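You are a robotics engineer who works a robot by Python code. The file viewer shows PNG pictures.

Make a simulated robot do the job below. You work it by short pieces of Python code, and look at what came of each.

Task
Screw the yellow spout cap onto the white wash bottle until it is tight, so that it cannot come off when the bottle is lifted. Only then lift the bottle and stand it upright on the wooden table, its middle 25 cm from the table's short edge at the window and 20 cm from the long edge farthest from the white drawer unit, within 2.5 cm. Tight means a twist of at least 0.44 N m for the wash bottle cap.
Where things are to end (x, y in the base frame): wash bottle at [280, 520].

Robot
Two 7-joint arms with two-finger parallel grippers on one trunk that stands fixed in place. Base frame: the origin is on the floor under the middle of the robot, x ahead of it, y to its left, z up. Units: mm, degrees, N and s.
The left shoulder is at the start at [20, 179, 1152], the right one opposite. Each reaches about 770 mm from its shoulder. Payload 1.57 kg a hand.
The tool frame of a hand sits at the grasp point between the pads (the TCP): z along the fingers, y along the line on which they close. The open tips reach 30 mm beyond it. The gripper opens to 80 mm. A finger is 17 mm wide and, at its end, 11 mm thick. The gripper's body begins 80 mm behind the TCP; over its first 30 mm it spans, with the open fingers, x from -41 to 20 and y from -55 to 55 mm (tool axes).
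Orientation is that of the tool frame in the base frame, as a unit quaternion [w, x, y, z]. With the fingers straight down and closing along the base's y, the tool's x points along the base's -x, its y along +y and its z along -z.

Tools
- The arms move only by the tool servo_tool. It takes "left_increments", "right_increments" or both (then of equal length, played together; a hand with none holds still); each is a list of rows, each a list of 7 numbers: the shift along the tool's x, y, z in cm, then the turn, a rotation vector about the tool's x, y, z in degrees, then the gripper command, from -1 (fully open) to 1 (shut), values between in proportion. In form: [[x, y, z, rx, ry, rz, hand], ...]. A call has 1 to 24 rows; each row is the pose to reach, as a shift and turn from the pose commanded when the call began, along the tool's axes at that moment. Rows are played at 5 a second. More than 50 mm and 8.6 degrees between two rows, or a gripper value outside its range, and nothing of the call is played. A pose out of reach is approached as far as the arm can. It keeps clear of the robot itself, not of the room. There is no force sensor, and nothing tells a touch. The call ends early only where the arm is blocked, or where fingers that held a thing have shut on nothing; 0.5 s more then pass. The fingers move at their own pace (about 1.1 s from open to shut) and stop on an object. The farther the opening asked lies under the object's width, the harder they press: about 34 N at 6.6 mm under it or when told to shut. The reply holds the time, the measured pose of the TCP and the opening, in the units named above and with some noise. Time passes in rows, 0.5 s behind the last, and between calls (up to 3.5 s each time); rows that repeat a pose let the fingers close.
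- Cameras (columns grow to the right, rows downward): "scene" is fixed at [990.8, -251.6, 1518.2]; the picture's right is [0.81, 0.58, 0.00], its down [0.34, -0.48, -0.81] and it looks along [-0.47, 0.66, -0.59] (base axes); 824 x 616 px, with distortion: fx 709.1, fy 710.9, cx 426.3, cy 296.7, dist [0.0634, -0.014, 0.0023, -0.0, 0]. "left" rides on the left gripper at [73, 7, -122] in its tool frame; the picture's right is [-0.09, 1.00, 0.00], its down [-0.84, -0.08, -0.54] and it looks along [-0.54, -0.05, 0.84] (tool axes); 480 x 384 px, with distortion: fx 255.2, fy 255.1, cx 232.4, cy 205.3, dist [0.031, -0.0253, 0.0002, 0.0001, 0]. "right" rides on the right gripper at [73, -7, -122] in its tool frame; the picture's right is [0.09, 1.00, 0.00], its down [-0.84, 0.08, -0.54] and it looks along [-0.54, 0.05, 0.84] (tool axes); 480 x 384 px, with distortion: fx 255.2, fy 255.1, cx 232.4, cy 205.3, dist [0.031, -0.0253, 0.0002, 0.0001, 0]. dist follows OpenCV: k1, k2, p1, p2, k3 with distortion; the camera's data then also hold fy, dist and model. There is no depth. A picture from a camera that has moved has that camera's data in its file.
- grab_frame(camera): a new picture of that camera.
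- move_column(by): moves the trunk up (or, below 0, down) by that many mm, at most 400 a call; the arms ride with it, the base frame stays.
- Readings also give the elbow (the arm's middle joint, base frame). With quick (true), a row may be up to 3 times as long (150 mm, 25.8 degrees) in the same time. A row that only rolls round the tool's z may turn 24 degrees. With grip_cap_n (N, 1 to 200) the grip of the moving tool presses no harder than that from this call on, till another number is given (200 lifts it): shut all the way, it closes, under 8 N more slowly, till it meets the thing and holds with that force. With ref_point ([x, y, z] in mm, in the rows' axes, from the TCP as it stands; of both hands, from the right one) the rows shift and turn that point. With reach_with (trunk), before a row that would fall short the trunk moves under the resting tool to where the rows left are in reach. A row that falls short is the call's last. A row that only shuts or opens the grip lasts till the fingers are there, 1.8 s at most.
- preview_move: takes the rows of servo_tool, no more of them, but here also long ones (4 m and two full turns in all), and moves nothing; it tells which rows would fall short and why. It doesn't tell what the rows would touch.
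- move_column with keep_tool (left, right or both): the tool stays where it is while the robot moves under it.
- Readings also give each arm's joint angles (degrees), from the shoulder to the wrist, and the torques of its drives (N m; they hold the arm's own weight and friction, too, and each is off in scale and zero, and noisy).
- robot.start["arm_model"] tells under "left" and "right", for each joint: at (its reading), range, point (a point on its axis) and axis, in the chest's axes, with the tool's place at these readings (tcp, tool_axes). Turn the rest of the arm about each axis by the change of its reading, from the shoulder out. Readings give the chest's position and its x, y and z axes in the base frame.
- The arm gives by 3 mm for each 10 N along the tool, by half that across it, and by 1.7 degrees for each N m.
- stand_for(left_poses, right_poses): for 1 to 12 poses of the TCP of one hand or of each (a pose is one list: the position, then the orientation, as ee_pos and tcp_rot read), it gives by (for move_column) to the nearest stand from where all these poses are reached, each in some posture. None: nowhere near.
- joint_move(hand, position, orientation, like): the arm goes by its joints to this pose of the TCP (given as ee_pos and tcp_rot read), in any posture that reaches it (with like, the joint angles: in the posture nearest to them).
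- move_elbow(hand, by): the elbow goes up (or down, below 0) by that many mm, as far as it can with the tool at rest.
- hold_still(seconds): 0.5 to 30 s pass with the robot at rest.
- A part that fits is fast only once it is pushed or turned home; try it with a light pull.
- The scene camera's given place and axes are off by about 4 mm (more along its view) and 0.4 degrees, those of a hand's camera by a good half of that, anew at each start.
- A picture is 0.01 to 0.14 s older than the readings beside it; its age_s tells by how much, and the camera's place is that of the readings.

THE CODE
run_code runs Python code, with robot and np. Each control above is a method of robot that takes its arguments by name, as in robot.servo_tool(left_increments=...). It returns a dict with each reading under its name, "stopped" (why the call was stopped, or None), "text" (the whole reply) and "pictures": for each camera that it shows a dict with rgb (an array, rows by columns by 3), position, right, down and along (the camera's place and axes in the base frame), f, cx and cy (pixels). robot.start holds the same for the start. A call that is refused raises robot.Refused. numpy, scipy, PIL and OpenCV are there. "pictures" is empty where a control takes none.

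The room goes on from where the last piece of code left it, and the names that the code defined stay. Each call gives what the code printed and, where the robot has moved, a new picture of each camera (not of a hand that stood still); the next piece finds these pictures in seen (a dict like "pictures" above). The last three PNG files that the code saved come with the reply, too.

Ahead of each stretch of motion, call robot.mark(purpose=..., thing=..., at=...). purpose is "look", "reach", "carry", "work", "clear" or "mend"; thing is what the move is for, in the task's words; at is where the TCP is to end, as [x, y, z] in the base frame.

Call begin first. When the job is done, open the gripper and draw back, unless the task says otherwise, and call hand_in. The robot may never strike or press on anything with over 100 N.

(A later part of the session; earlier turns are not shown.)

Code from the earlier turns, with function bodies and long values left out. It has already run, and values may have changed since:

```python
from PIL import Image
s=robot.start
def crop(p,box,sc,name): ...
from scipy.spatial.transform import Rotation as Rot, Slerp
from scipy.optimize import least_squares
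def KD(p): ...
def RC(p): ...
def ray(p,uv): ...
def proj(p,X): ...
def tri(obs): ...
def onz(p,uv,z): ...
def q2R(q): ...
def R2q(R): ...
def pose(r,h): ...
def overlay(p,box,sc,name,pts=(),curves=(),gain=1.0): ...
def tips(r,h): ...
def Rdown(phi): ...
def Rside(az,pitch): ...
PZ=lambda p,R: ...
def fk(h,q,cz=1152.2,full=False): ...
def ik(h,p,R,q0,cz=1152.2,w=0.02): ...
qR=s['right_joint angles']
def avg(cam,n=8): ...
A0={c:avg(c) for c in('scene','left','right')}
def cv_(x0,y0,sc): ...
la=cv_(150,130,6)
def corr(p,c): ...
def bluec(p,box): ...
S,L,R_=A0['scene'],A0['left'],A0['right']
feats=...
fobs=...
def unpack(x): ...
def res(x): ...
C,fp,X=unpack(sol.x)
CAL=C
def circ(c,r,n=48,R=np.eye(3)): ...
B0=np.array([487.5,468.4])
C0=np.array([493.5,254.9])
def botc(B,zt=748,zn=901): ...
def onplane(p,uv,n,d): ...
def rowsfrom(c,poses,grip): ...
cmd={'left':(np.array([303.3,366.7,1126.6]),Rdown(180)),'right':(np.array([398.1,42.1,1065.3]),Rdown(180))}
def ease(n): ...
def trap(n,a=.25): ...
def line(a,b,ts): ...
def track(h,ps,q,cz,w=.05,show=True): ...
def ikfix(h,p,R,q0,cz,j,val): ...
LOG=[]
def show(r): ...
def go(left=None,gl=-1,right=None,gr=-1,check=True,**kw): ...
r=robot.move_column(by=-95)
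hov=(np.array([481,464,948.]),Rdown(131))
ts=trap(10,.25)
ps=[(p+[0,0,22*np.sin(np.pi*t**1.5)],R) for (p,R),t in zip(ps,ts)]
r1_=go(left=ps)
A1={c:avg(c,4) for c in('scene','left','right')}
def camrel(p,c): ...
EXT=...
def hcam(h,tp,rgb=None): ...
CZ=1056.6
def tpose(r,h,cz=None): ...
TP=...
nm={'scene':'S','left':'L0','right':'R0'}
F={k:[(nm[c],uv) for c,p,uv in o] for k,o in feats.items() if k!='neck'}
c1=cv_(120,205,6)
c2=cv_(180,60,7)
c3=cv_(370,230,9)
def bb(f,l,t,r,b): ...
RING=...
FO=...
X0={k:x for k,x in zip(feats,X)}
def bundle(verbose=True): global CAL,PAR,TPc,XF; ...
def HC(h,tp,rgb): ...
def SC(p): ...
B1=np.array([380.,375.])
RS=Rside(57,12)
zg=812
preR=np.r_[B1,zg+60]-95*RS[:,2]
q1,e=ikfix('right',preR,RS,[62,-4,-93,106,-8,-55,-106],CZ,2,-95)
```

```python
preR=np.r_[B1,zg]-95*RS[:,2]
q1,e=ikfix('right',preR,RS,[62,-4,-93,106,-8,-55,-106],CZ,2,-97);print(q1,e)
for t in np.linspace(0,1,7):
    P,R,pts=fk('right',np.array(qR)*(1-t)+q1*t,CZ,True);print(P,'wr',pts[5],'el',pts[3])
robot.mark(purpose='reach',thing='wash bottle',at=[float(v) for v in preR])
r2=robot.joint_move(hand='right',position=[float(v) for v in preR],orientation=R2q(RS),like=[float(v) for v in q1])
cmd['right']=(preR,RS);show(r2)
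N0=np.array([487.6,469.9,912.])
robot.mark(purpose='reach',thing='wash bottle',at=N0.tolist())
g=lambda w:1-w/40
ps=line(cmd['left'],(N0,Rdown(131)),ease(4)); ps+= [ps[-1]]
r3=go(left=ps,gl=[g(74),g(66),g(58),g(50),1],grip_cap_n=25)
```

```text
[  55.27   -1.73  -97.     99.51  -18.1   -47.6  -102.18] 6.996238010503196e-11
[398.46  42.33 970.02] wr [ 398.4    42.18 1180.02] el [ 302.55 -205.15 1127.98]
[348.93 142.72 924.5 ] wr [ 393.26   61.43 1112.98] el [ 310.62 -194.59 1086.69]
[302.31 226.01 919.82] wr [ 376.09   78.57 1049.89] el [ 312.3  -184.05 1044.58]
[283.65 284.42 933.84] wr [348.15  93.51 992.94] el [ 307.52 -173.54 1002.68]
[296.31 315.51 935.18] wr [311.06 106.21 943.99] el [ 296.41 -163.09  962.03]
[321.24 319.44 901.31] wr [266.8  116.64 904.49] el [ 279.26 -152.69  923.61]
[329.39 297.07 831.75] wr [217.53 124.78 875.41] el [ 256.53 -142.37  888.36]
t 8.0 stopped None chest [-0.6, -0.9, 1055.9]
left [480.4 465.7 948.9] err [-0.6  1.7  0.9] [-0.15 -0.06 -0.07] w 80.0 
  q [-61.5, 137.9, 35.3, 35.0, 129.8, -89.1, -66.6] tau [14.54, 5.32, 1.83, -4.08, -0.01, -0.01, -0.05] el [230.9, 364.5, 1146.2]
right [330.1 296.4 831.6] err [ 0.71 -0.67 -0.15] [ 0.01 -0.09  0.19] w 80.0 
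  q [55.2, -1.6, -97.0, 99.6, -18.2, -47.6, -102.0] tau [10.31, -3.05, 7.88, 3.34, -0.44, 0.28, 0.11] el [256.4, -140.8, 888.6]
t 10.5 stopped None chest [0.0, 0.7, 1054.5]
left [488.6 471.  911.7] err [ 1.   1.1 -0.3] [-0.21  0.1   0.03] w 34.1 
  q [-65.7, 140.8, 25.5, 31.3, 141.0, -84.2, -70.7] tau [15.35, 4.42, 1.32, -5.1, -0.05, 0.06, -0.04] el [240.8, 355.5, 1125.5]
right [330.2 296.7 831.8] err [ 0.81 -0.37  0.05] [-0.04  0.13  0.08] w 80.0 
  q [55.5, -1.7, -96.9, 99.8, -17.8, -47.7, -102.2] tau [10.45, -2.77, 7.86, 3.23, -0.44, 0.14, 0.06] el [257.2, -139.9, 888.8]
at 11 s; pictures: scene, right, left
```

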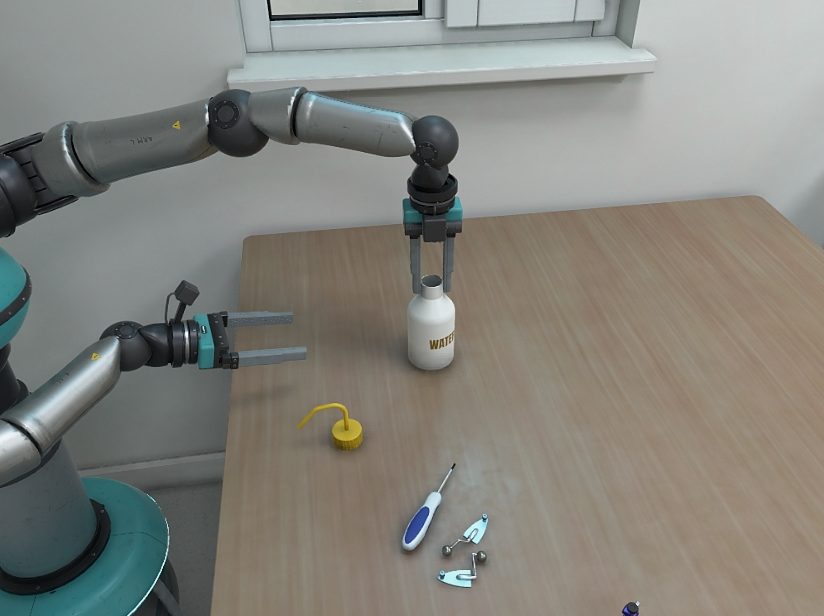

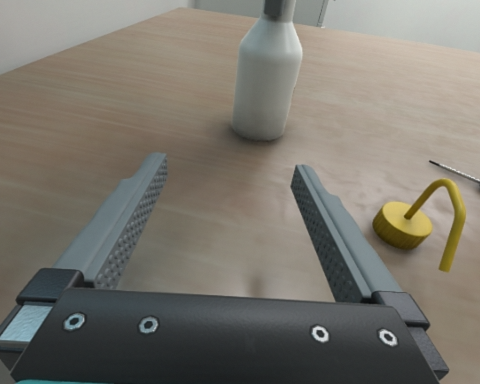

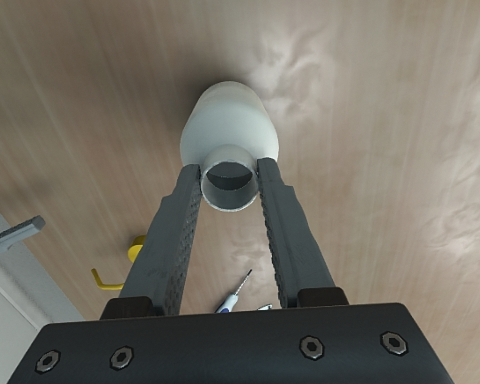

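```python
A2={c:avg(c,4) for c in('scene','left','right')}
TP['L2']=('left',tpose(r3,'left'));TP['R2']=('right',tpose(r3,'right'))
print(TP['L2'][1][0],TP['R2'][1][0])
nk=XF['neck']
overlay(HC('left',TP['L2'][1],A2['left']['rgb']),(165,70,295,225),7,'a.png',curves=botc(nk[:2],749,nk[2]))
a=overlay(HC('right',TP['R2'][1],A2['right']['rgb']),(360,150,480,280),8,'b.png',curves=[circ(XF['cap'],21),circ([*XF['cap'][:2],749],21)],pts=[XF['cap'],XF['tip'],XF['sd']])
a=overlay(HC('right',TP['R2'][1],A2['right']['rgb']),(215,0,320,150),6,None,curves=botc(nk[:2],749,nk[2]))
b=overlay(SC(A2['scene']),(380,230,480,380),6,None,curves=botc(nk[:2],749,nk[2]))
Image.fromarray(np.hstack([a,b])).save('c.png')
```

```text
[488.39 470.2  914.2 ] [329.46 296.97 833.24]
at 11 s; pictures: a.png, b.png, c.png
```

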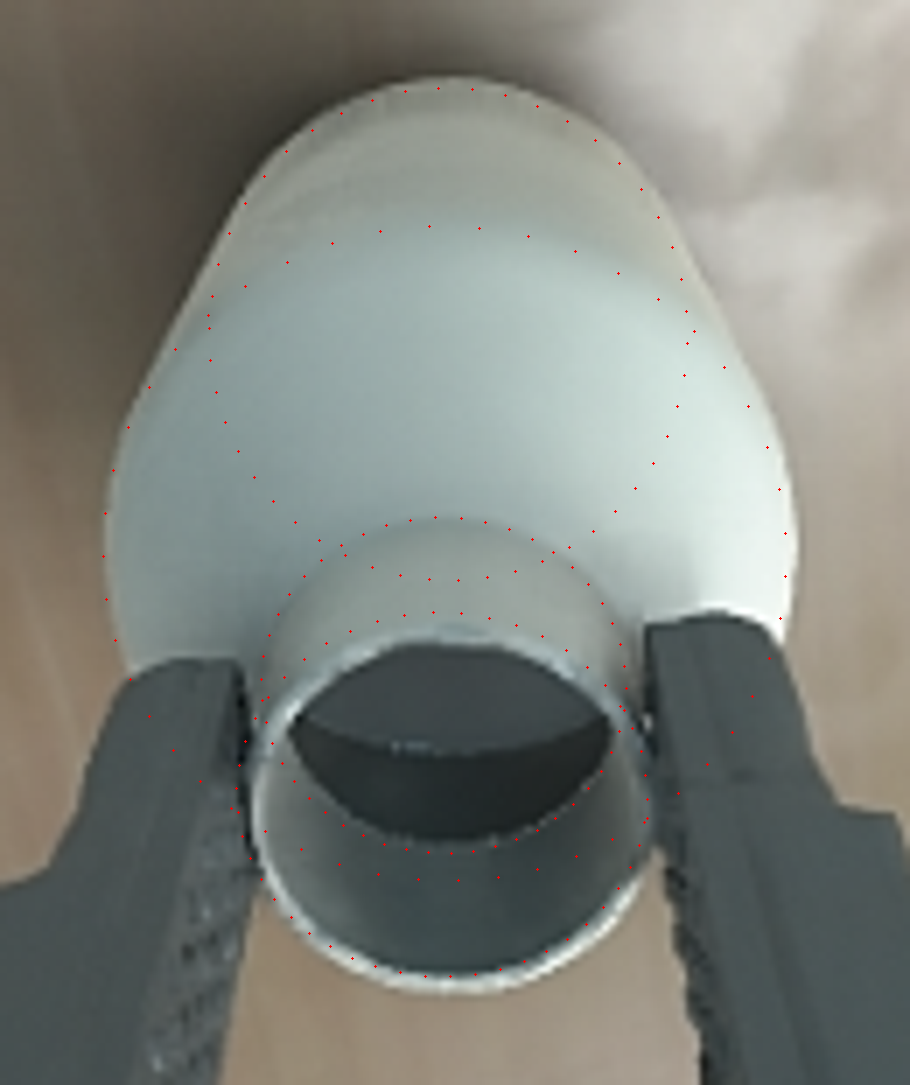

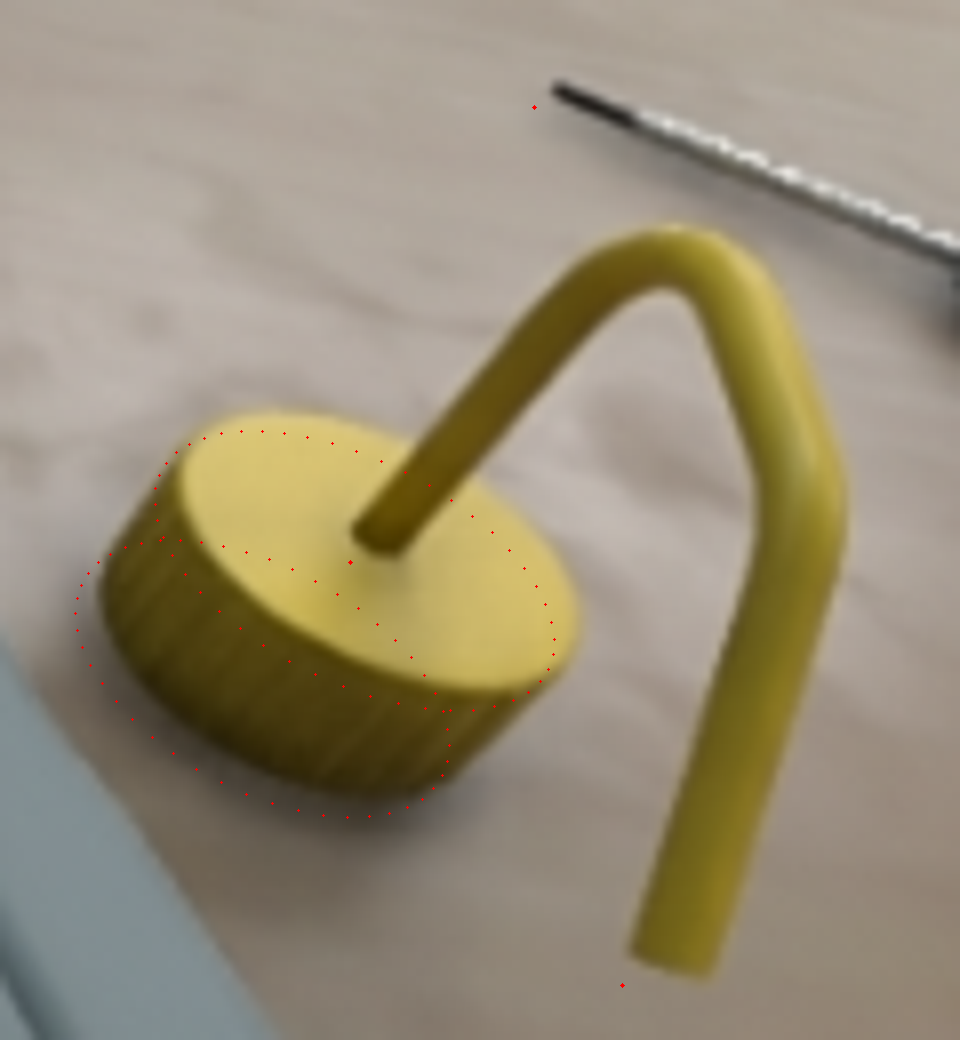

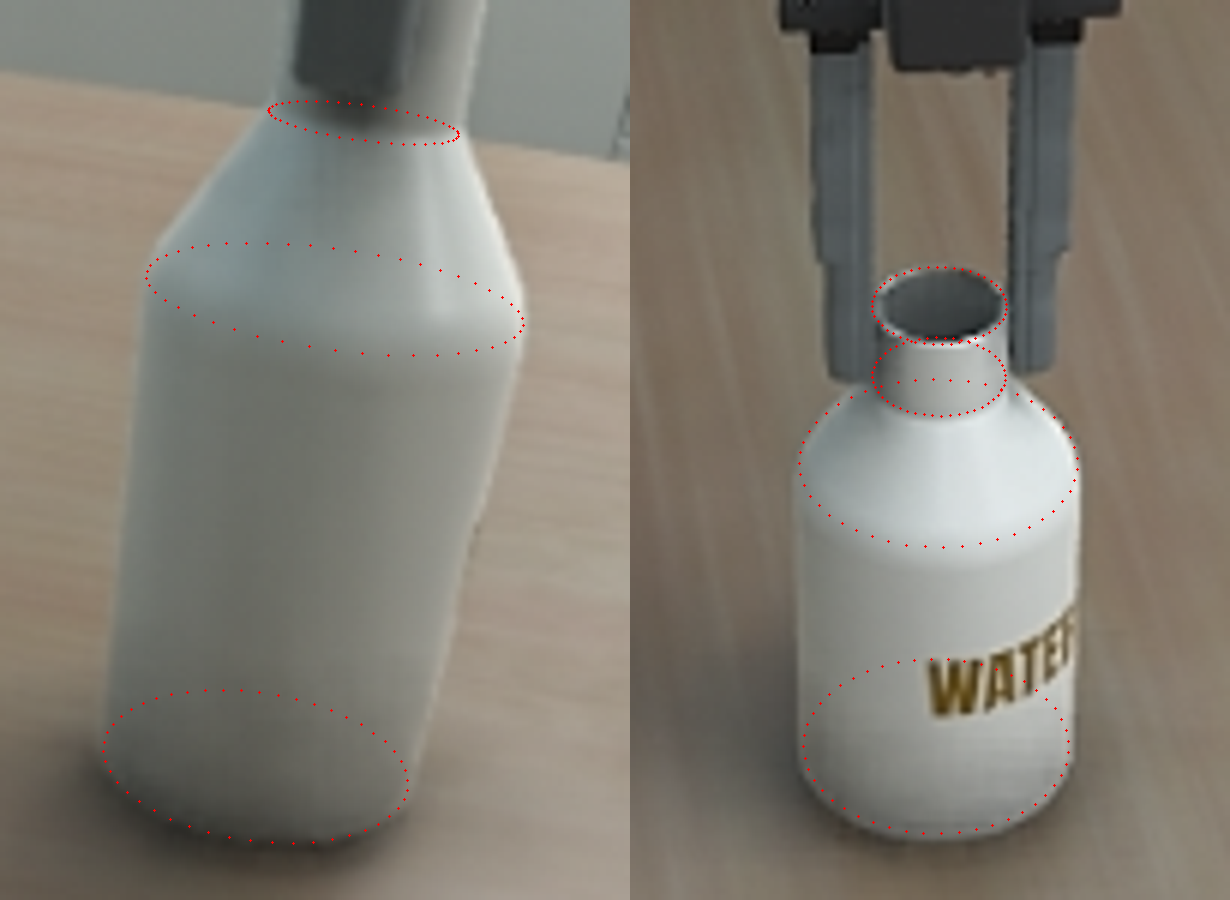

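```python
print([x['trunk travel left (down, up)'] for x in LOG])
N1=np.array([380,375,911.6])
robot.mark(purpose='work',thing='wash bottle',at=N1.tolist())
ps=line(cmd['left'],(N1,Rdown(131)),trap(13,.35))
ps=[(np.r_[p[:2],911.6],R) for p,R in ps]
r4=go(left=ps,gl=1)
print(r4['trunk travel left (down, up)'])
```

```text
[[-110.0, 460.0], [-110.0, 460.0], [-110.0, 460.0], [-110.0, 460.0]]
t 13.4 stopped None chest [0.0, 0.6, 1054.5]
left [380.7 375.4 913.3] err [0.7 0.4 1.7] [-0.46 -0.17  0.03] w 34.1 
  q [-25.6, 128.3, 9.4, 96.7, 123.7, -67.8, -37.0] tau [8.94, 8.52, 2.63, -1.56, 0.37, -0.15, 0.0] el [123.1, 403.6, 1206.7]
right [330.2 296.6 831.8] err [ 0.81 -0.47  0.05] [-0.04  0.13  0.08] w 80.0 
  q [55.5, -1.7, -96.9, 99.8, -17.8, -47.7, -102.2] tau [10.6, -2.92, 7.83, 3.87, -0.45, 0.13, 0.1] el [257.2, -139.9, 888.8]
[-110.0, 460.0]
at 13 s; pictures: scene, left
```

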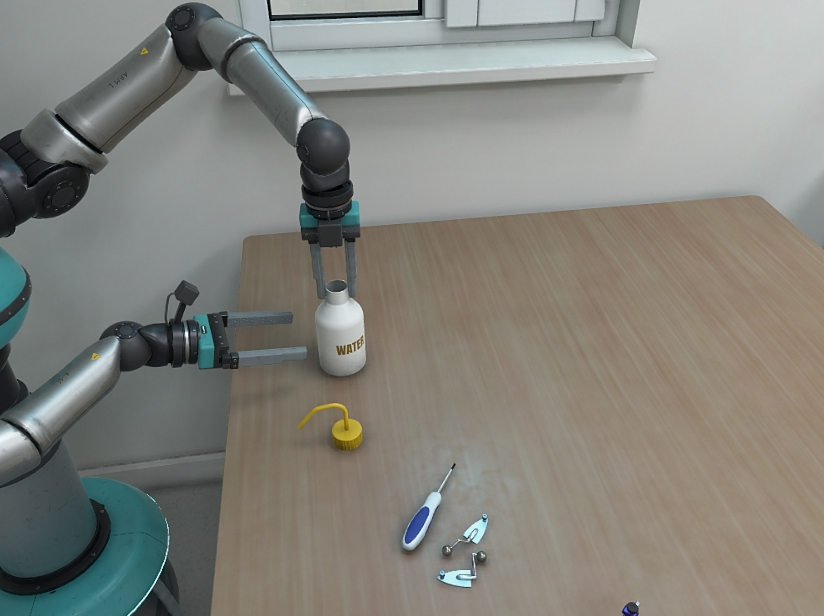

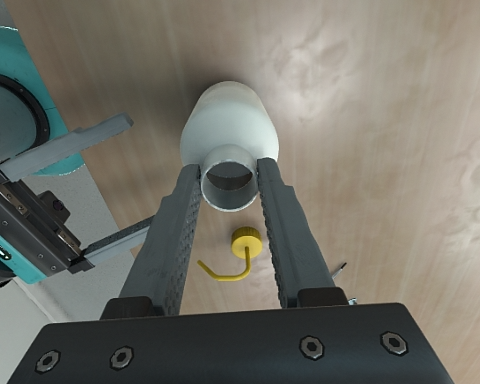

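```python
A3={c:avg(c,4) for c in('scene','left','right')}
for r in LOG: print(r['chest position'],[ (np.array(r[h+'_ee_pos'])-fk(h,r[h+'_joint angles'],0)[0]) for h in('left','right')])
CZ=1054.3
TP['L2']=('left',tpose(r3,'left'));TP['R2']=('right',tpose(r3,'right'));TP['L3']=('left',tpose(r4,'left'))
print(TP['L2'][1][0],TP['R2'][1][0],TP['L3'][1][0])
overlay(HC('left',TP['L3'][1],A3['left']['rgb']),(185,130,285,290),7,'a.png',curves=[circ(XF['cap'],21),circ([*XF['cap'][:2],749],21)],pts=[XF['cap'],XF['tip']])
overlay(HC('right',TP['R2'][1],A3['right']['rgb']),(130,0,350,220),5,'b.png',curves=botc(B1,749,900))
```

```text
[-0.7, -1.0, 1056.2] [array([   1.28,   -1.39, 1056.55]), array([  -0.14,    0.28, 1057.19])]
[-0.7, -0.9, 1056.2] [array([  -0.06,    0.89, 1057.46]), array([   0.18,   -0.03, 1057.37])]
[-0.6, -0.9, 1055.9] [array([  -0.08,    1.3 , 1056.86]), array([   0.61,    0.04, 1056.82])]
[0.0, 0.7, 1054.5] [array([   0.3 ,    1.15, 1053.03]), array([   1.06,   -0.39, 1054.54])]
[0.0, 0.6, 1054.5] [array([   0.28,   -0.4 , 1055.06]), array([   1.06,   -0.49, 1054.54])]
[488.39 470.2  912.59] [329.46 296.97 831.63] [380.5  375.68 912.77]
at 13 s; pictures: a.png, b.png
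```

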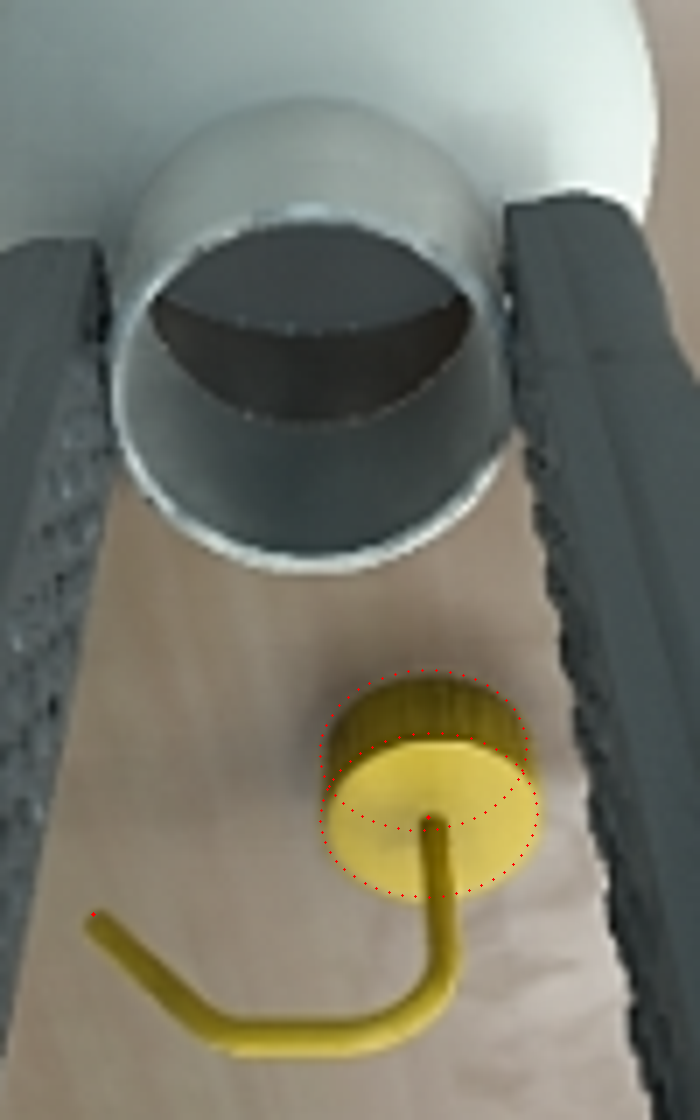

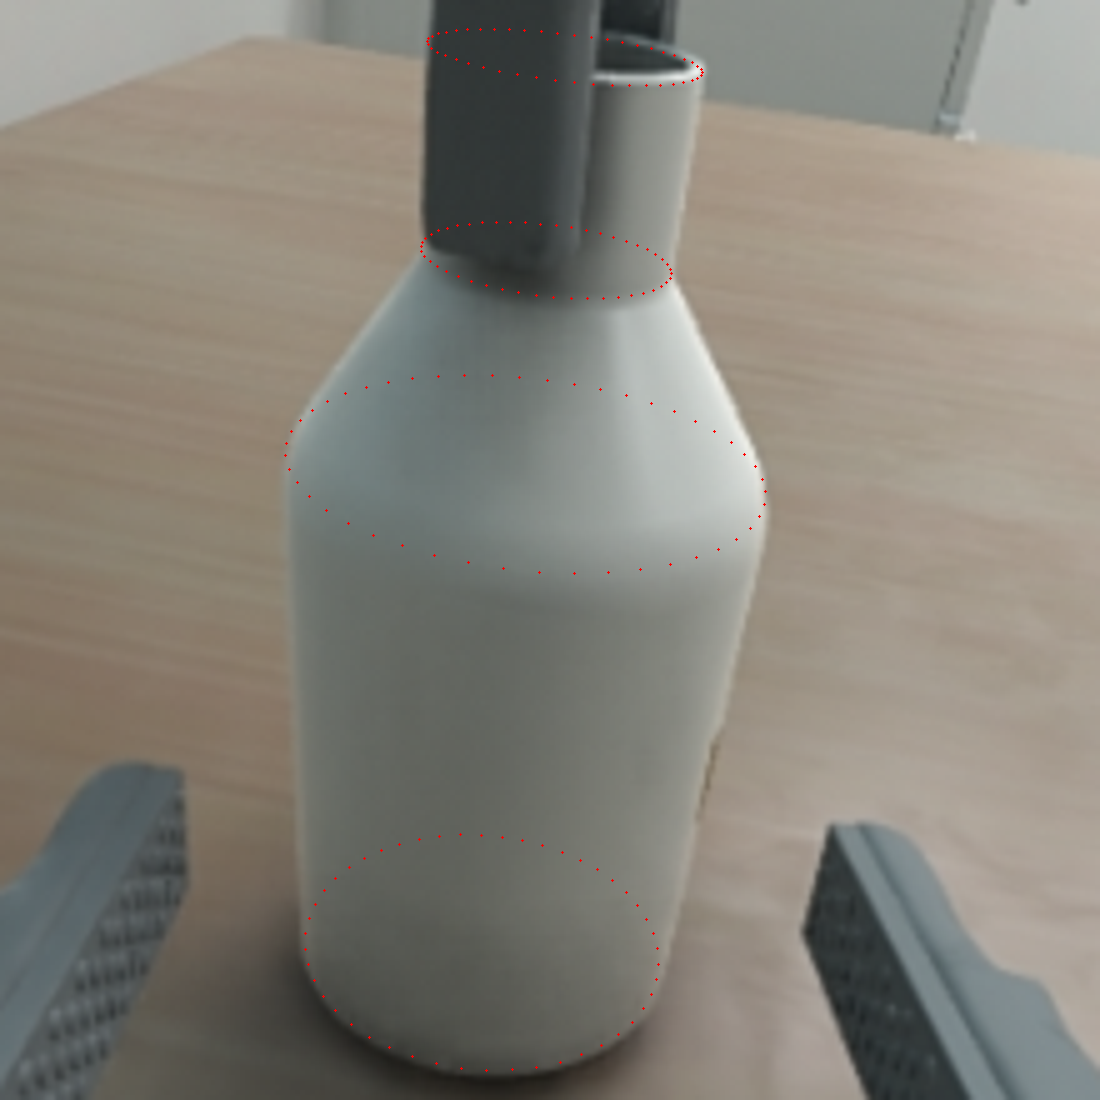

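```python
d1=cv_(185,130,7);d2=cv_(360,150,8);d3=cv_(165,70,7);d4=cv_(130,0,5)
RING+=[('cap','rc','L3',bb(d1,325,739,543,904)),('cap','rc','R2',bb(d2,180,410,583,690)),('neck','rn','L2',bb(d3,250,624,654,995))]
F['tip']+=[('L3',d1(93,919)),('R2',d2(671,964))];F['sd'].append(('R2',d2(555,89)))
F['neck1']=[];X0['neck1']=np.r_[B1,900]
RING+=[('neck1','rn','L3',bb(d1,110,204,514,576)),('neck1','rn','R2',bb(d4,None,None,705,85))]
bundle()
sp=XF['tip']-XF['cap'];print('spout az',np.degrees(np.arctan2(sp[1],sp[0]))%360)
C0=XF['cap'][:2]
robot.mark(purpose='clear',thing='wash bottle',at=[380,375,912])
go(left=[cmd['left']],gl=g(64))
robot.mark(purpose='reach',thing='yellow spout cap',at=[*map(float,C0),781.])
n=17;ts=trap(n,.3);tr=np.r_[0,trap(n-1,.12)]
ps=[]
for i in range(n):
    xy=N1[:2]*(1-ts[i])+C0*ts[i]; z=np.interp(i+1,[0,1,2,3,4,6,11,17],[911.6,917,927,934,938,940,938,922])
    ps.append((np.r_[xy,z],Rdown(131+(250-131)*tr[i])))
r5=go(left=ps,gl=g(64))
r6=robot.move_column(by=-62,keep_tool='right')
cmd['left']=(cmd['left'][0]+[0,0,-62],cmd['left'][1]);show(r6);print(r6['text'])
```

```text
{'scene': array([ 2.07,  4.7 ,  1.53, -0.32,  0.13, -0.07]), 'left': array([1.38, 0.03, 5.14, 0.05, 0.17, 0.16]), 'right': array([ 1.96,  0.73,  0.8 , -0.3 , -0.03,  0.16])} {'fx': np.float64(8.35), 'fw': np.float64(1.1), 'fz': np.float64(29.24), 'rn': np.float64(16.69), 'rc': np.float64(20.67)}
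cap [494.92 254.45 769.49] [0.52 0.45 0.62]
tip [448.53 208.6  784.96] [0.56 0.52 0.66]
sd [645.32 304.66 752.45] [0.71 0.55 0.76]
b1 [712.92 185.67 755.49] [0.85 0.72 0.91]
b2 [751.06 203.48 755.67] [0.92 0.83 1.06]
blue [665.9  189.45 763.62] [0.79 0.68 0.87]
p1 [725.32 251.99 756.58] [0.82 0.72 0.89]
p2 [726.89 155.03 757.04] [0.92 0.79 1.06]
neck [488.39 469.64 900.24] [0.36 0.36 0.61]
neck1 [380.89 375.19 899.78] [0.39 0.45 0.58]
rms 0.6970517309803211 max 2.741590267181759 {'L0': array([ 0.17,  0.44,  0.06,  0.01, -0.01, -0.03]), 'R0': array([ 0.11, -0.13,  0.18, -0.01, -0.03, -0.01]), 'L1': array([ 0.37, -0.15,  0.22, -0.02, -0.01,  0.03]), 'R1': array([ 0., -0.,  0., -0., -0., -0.]), 'L2': array([-0.38, -0.26, -0.  ,  0.  ,  0.02,  0.  ]), 'R2': array([-0.14,  0.17, -0.09,  0.  ,  0.01,  0.04]), 'L3': array([-0.17, -0.06, -0.3 ,  0.01,  0.01, -0.01])}
spout az 224.66394170805034
t 14.2 stopped None chest [0.0, 0.7, 1054.4]
left [380.2 375.5 911. ] err [ 0.2  0.5 -0.6] [ 0.15  0.06 -0.07] w 64.0 
  q [-26.1, 128.3, 9.6, 96.3, 124.1, -68.1, -37.3] tau [9.46, 9.27, 3.39, -3.9, 0.04, -0.04, -0.08] el [125.3, 407.1, 1209.5]
right [330.2 296.7 831.9] err [ 0.81 -0.37  0.15] [-0.04  0.13  0.08] w 80.0 
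  q [55.5, -1.7, -96.9, 99.8, -17.8, -47.7, -102.2] tau [10.63, -2.94, 7.51, 3.25, -0.43, 0.19, 0.12] el [257.2, -139.9, 888.8]
t 18.0 stopped None chest [0.5, -0.5, 1055.5]
left [495.5 254.6 921.1] err [ 0.58  0.15 -0.9 ] [-0.19 -0.13 -0.05] w 64.0 
  q [-56.2, 145.7, 42.5, 71.5, 125.3, -76.6, 91.3] tau [15.52, 2.7, 3.01, -3.59, 0.05, 0.0, -0.08] el [239.7, 327.2, 1178.7]
right [330.3 296.6 831.8] err [ 0.91 -0.47  0.05] [0.12 0.16 0.13] w 80.0 
  q [55.3, -1.7, -97.0, 99.6, -18.1, -47.5, -102.1] tau [11.01, -2.74, 7.96, 3.4, -0.43, 0.21, 0.14] el [257.2, -139.9, 888.8]
t 19.6 stopped None chest [-0.1, -1.0, 994.9]
left [496.  254.2 859.7] err [ 1.08 -0.25 -0.3 ] [-0.12 -0.23 -0.05] w 64.0 
  q [-56.5, 145.4, 43.1, 71.6, 124.7, -76.7, 91.4] tau [14.61, 2.53, 3.1, -3.46, -0.03, 0.05, -0.01] el [242.3, 329.4, 1116.6]
right [330.1 296.5 832.1] err [ 0.71 -0.57  0.35] [0.12 0.16 0.13] w 80.0 
  q [63.1, -2.4, -93.4, 106.3, -7.4, -53.8, -105.9] tau [11.04, -2.51, 8.48, 2.32, -0.52, 0.23, 0.11] el [280.2, -138.3, 862.3]
t: 19.6
left_ee_pos: [496.0, 254.2, 859.7]
left_tcp_rot: [0.001, -0.574, 0.819, 0.002]
left_gripper_width: 64.0
left_joint angles: [-56.5, 145.4, 43.1, 71.6, 124.7, -76.7, 91.4]
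left_joint torques: [14.61, 2.53, 3.1, -3.46, -0.03, 0.05, -0.01]
left_elbow: [242.3, 329.4, 1116.6]
right_ee_pos: [330.1, 296.5, 832.1]
right_tcp_rot: [-0.302, 0.682, 0.37, 0.553]
right_gripper_width: 80.0
right_joint angles: [63.1, -2.4, -93.4, 106.3, -7.4, -53.8, -105.9]
right_joint torques: [11.04, -2.51, 8.48, 2.32, -0.52, 0.23, 0.11]
right_elbow: [280.2, -138.3, 862.3]
trunk travel left (down, up): [-48.0, 522.0]
chest position: [-0.1, -1.0, 994.9]
chest axes: [[1.0, 0.0, 0.0], [0.0, 1.0, 0.0], [0.0, 0.0, 1.0]]
at 20 s; pictures: scene, left
```

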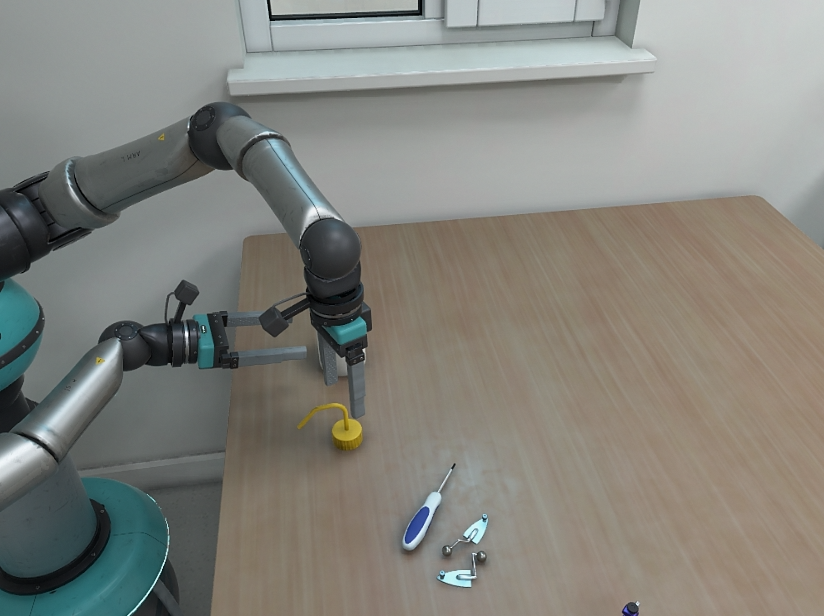

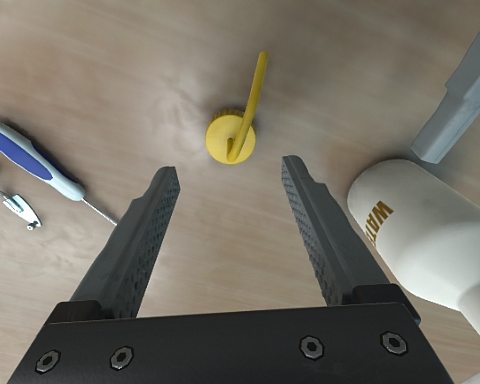

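```python
A4={c:avg(c,4) for c in('left','right')}
def czest(r): return np.mean([r['chest position'][2]]+[r[h+'_ee_pos'][2]-fk(h,r[h+'_joint angles'],0)[0][2] for h in('left','right')]+[cmd['right'][0][2]-fk('right',r['right_joint angles'],0)[0][2]])
CZ=czest(r6);print(CZ)
TP['L4']=('left',tpose(r6,'left'));TP['R4']=('right',tpose(r6,'right'));print(TP['L4'][1][0],TP['R4'][1][0])
cc=[circ(XF['cap'],PAR['rc']),circ([*XF['cap'][:2],750],PAR['rc'])]
overlay(HC('left',TP['L4'][1],A4['left']['rgb']),(190,40,290,175),8,'a.png',curves=cc,pts=[XF['cap'],XF['tip']])
def botc(B,zt=750,zn=900): return [circ([*B,zn],16.7),circ([*B,zn-22],16.7),circ([*B,zt+5],36.5),circ([*B,zt+98],36.5)]
overlay(HC('right',TP['R4'][1],A4['right']['rgb']),(130,0,350,220),5,'b.png',curves=botc(XF['neck1'][:2]))
overlay(HC('left',TP['L4'][1],A4['left']['rgb']),(330,130,480,340),5,'c.png',curves=botc(XF['neck1'][:2]))
```

```text
994.9901199883823
[495.93 254.15 859.75] [329.55 296.68 831.92]
at 20 s; pictures: a.png, b.png, c.png
```

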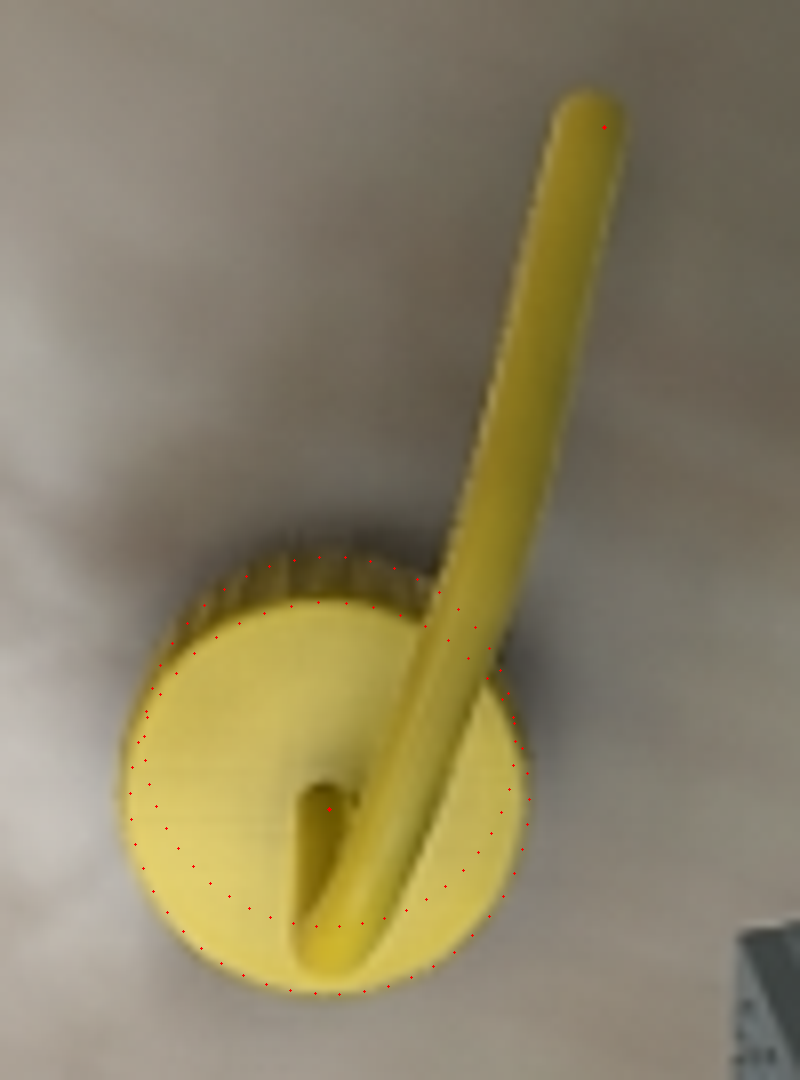

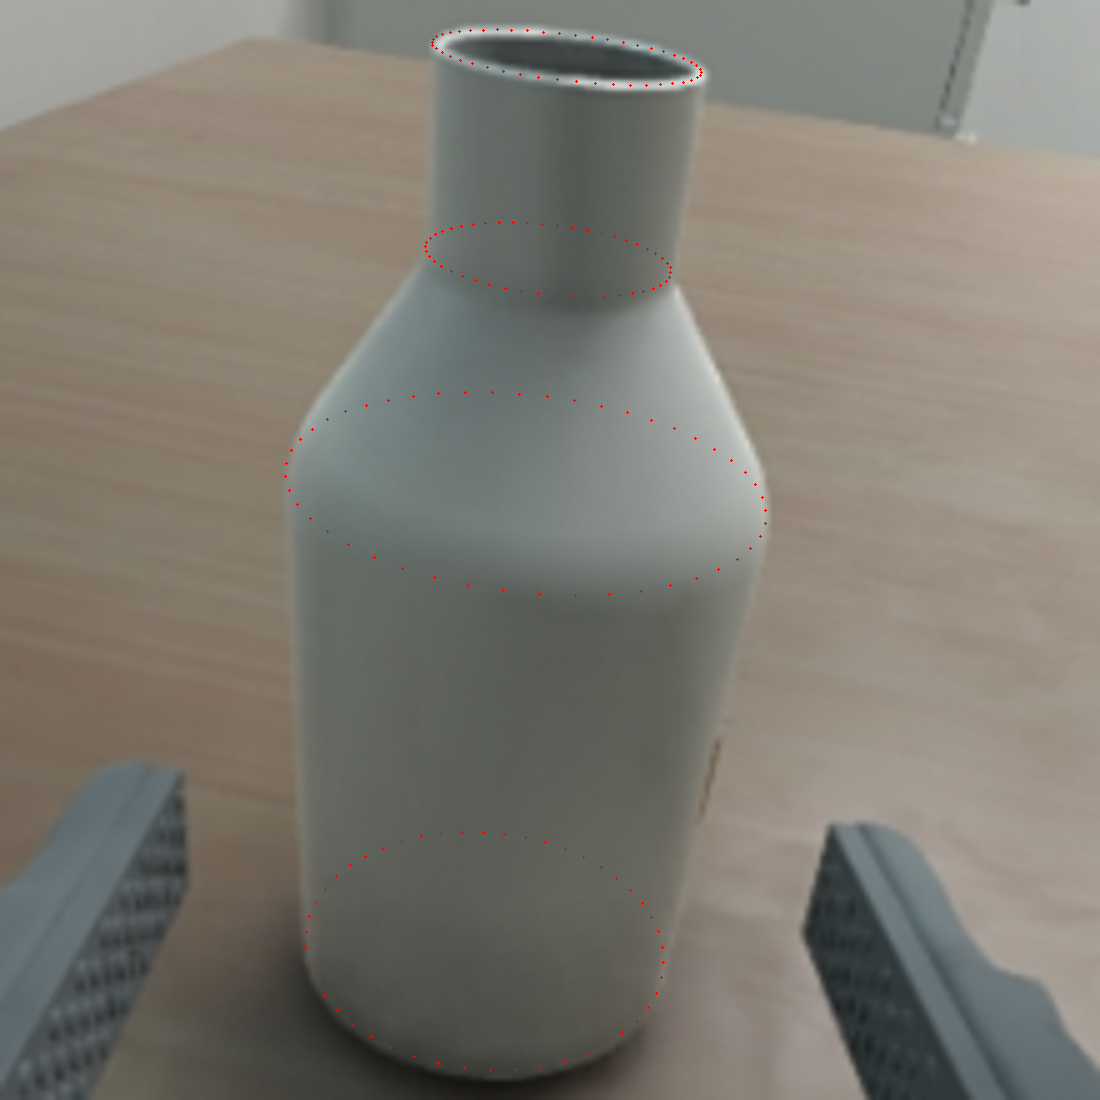

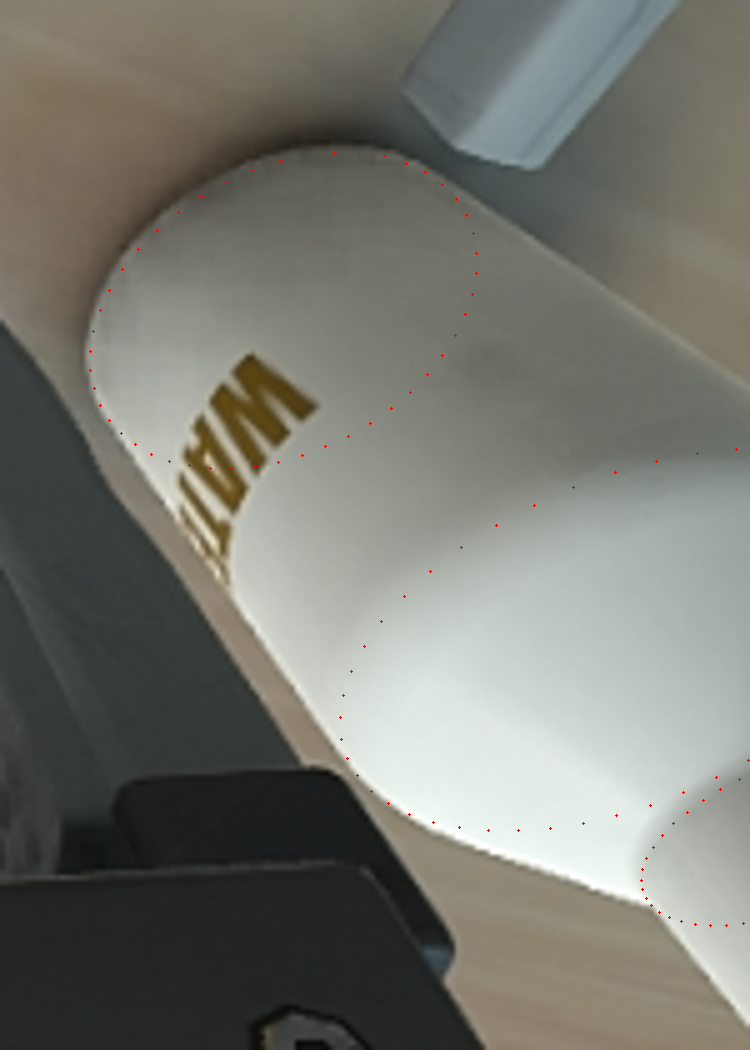

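```python
RG=Rside(57,3); pg=np.array([380.8,375.4,828])-8*RG[:,2]
pc=np.array([494.6,254.4,782.8])
robot.mark(purpose='reach',thing='yellow spout cap',at=pc.tolist())
ts=trap(9,.4)
pl=line(cmd['left'],(pc,Rdown(250)),ts);pr=line(cmd['right'],(pg,RG),ts)
print(track('left',pl,r6['left_joint angles'],CZ,show=False)[-1],track('right',pr,r6['right_joint angles'],CZ,show=False)[-1])
r7=go(left=pl+[pl[-1]],gl=[g(64)]*5+[g(60),g(57),g(54),g(54),1],right=pr+[pr[-1]],gr=[-1]*9+[1],grip_cap_n=22)
```

```text
[-63.97 144.74  41.21  74.38 121.64 -66.82  93.23] [ 57.11 -14.87 -89.81  78.22 -25.19 -35.81 -97.33]
t 22.7 stopped None chest [-0.1, -1.0, 994.8]
left [495.4 255.2 781.6] err [ 0.8  0.8 -1.2] [ 0.    0.   -0.05] w 40.7 
  q [-64.0, 144.7, 41.0, 74.4, 121.7, -66.6, 93.1] tau [15.77, 2.14, 2.98, -3.21, 0.02, 0.02, -0.05] el [253.2, 332.1, 1086.8]
right [375.8 367.9 828.7] err [-0.65 -0.8   0.28] [ 0.15  0.1  -0.09] w 73.3 
  q [57.0, -14.7, -89.8, 78.3, -25.5, -35.6, -97.2] tau [11.39, -3.96, 7.52, 3.41, -0.31, 0.01, 0.11] el [252.3, -77.8, 846.4]
at 23 s; pictures: scene, right, left
```

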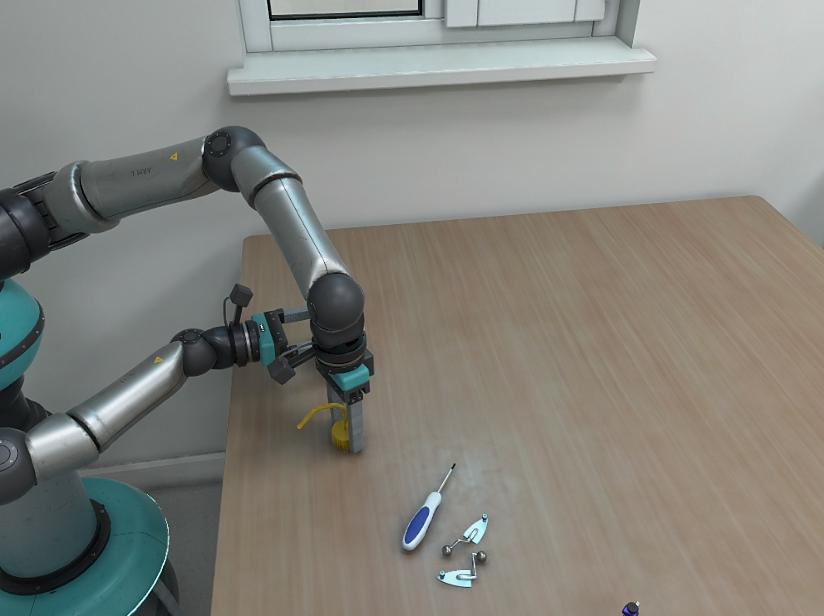

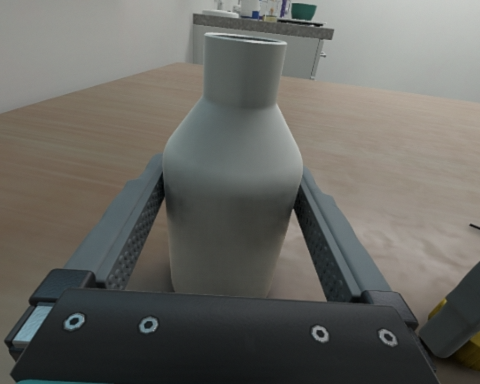

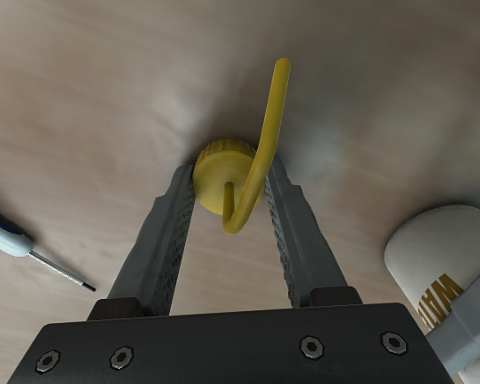

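```python
A5={c:avg(c,4) for c in('left','right')}
TP['L5']=('left',tpose(r7,'left'));TP['R5']=('right',tpose(r7,'right'))
def bez(P,ts):
    P=np.array(P,float);u=np.linspace(0,1,400)[:,None]
    c=(1-u)**3*P[0]+3*u*(1-u)**2*P[1]+3*u*u*(1-u)*P[2]+u**3*P[3]
    sL=np.r_[0,np.cumsum(np.linalg.norm(np.diff(c,axis=0),axis=1))];sL/=sL[-1]
    return np.array([np.interp(ts,sL,c[:,k]) for k in range(3)]).T
hv=np.array([380.4,375.2,940.])
ts=trap(14,.3)
pts=bez([pc,[492,257,930],[420,335,1000],hv],ts)
pl=[(p,Rdown(250+84*t)) for p,t in zip(pts,trap(14,.2))]
print(np.c_[np.linalg.norm(pts[:,:2]-hv[:2],axis=1),pts[:,2]-33].T)
print([q[6].round() for q in track('left',pl,r7['left_joint angles'],CZ,show=False)])
robot.mark(purpose='carry',thing='yellow spout cap',at=[380.4,375.2,925.])
r8=go(left=pl,gl=1)
A6={c:avg(c,4) for c in('scene','left','right')}
```

```text
[[166.13 165.57 163.8  159.47 151.2  139.25 123.28 102.98  78.22  49.81  25.8   10.46   2.45   0.  ]
 [753.3  763.77 781.17 805.26 833.43 860.24 884.87 906.03 921.67 928.43 924.55 916.26 909.49 907.  ]]
[np.float64(94.0), np.float64(98.0), np.float64(104.0), np.float64(111.0), np.float64(117.0), np.float64(123.0), np.float64(129.0), np.float64(135.0), np.float64(141.0), np.float64(147.0), np.float64(153.0), np.float64(159.0), np.float64(163.0), np.float64(164.0)]
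t 26.0 stopped None chest [-0.1, -1.0, 994.4]
left [381.  376.4 939.9] err [ 0.6  1.2 -0.1] [-0.03 -0.11 -0.12] w 40.7 
  q [-22.7, 125.5, 23.0, 89.1, 122.5, -86.8, 166.4] tau [9.8, 9.92, 3.73, -3.62, -0.02, -0.02, -0.09] el [113.4, 409.3, 1146.5]
right [375.8 367.8 828.7] err [-0.65 -0.9   0.28] [ 0.3   0.1  -0.09] w 73.3 
  q [57.1, -14.7, -89.8, 78.4, -25.4, -35.6, -97.3] tau [11.18, -3.7, 7.54, 3.25, -0.36, 0.06, 0.1] el [252.3, -77.8, 846.4]
at 26 s; pictures: scene, left
```

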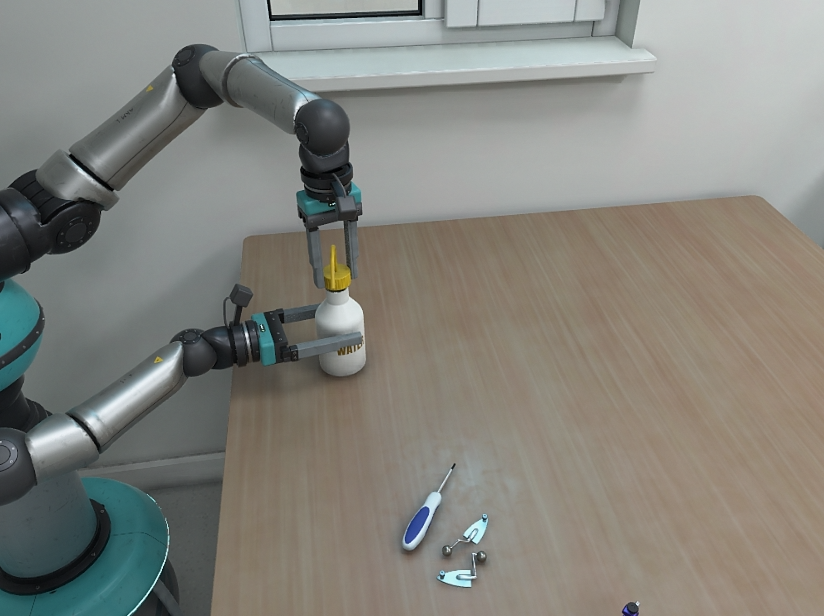

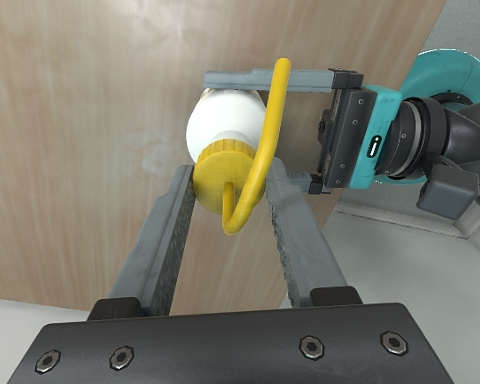

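```python
TP['L6']=('left',tpose(r8,'left'));print(TP['L6'][1][0],TP['L5'][1][0],TP['R5'][1][0])
P,R=TP['L6'][1]
def capc(tp,off=(0,0,13.2),h=19.5):
    P,R=tp;c=P+R@np.array(off);return [circ(c,20.7,R=R),circ(c+R[:,2]*h,20.7,R=R)]
cs=botc([381,375.1])+capc(TP['L6'][1])
overlay(HC('right',TP['R5'][1],A6['right']['rgb']),(165,0,325,125),7,'a.png',curves=cs)
overlay(HC('left',TP['L6'][1],A6['left']['rgb']),(175,100,285,230),8,'b.png',curves=cs,gain=.85)
overlay(SC(A6['scene']),(300,235,380,325),11,'c.png',curves=cs)
```

```text
[381.26 375.67 940.07] [494.73 255.25 781.63] [376.25 368.03 828.2 ]
at 26 s; pictures: a.png, b.png, c.png
```

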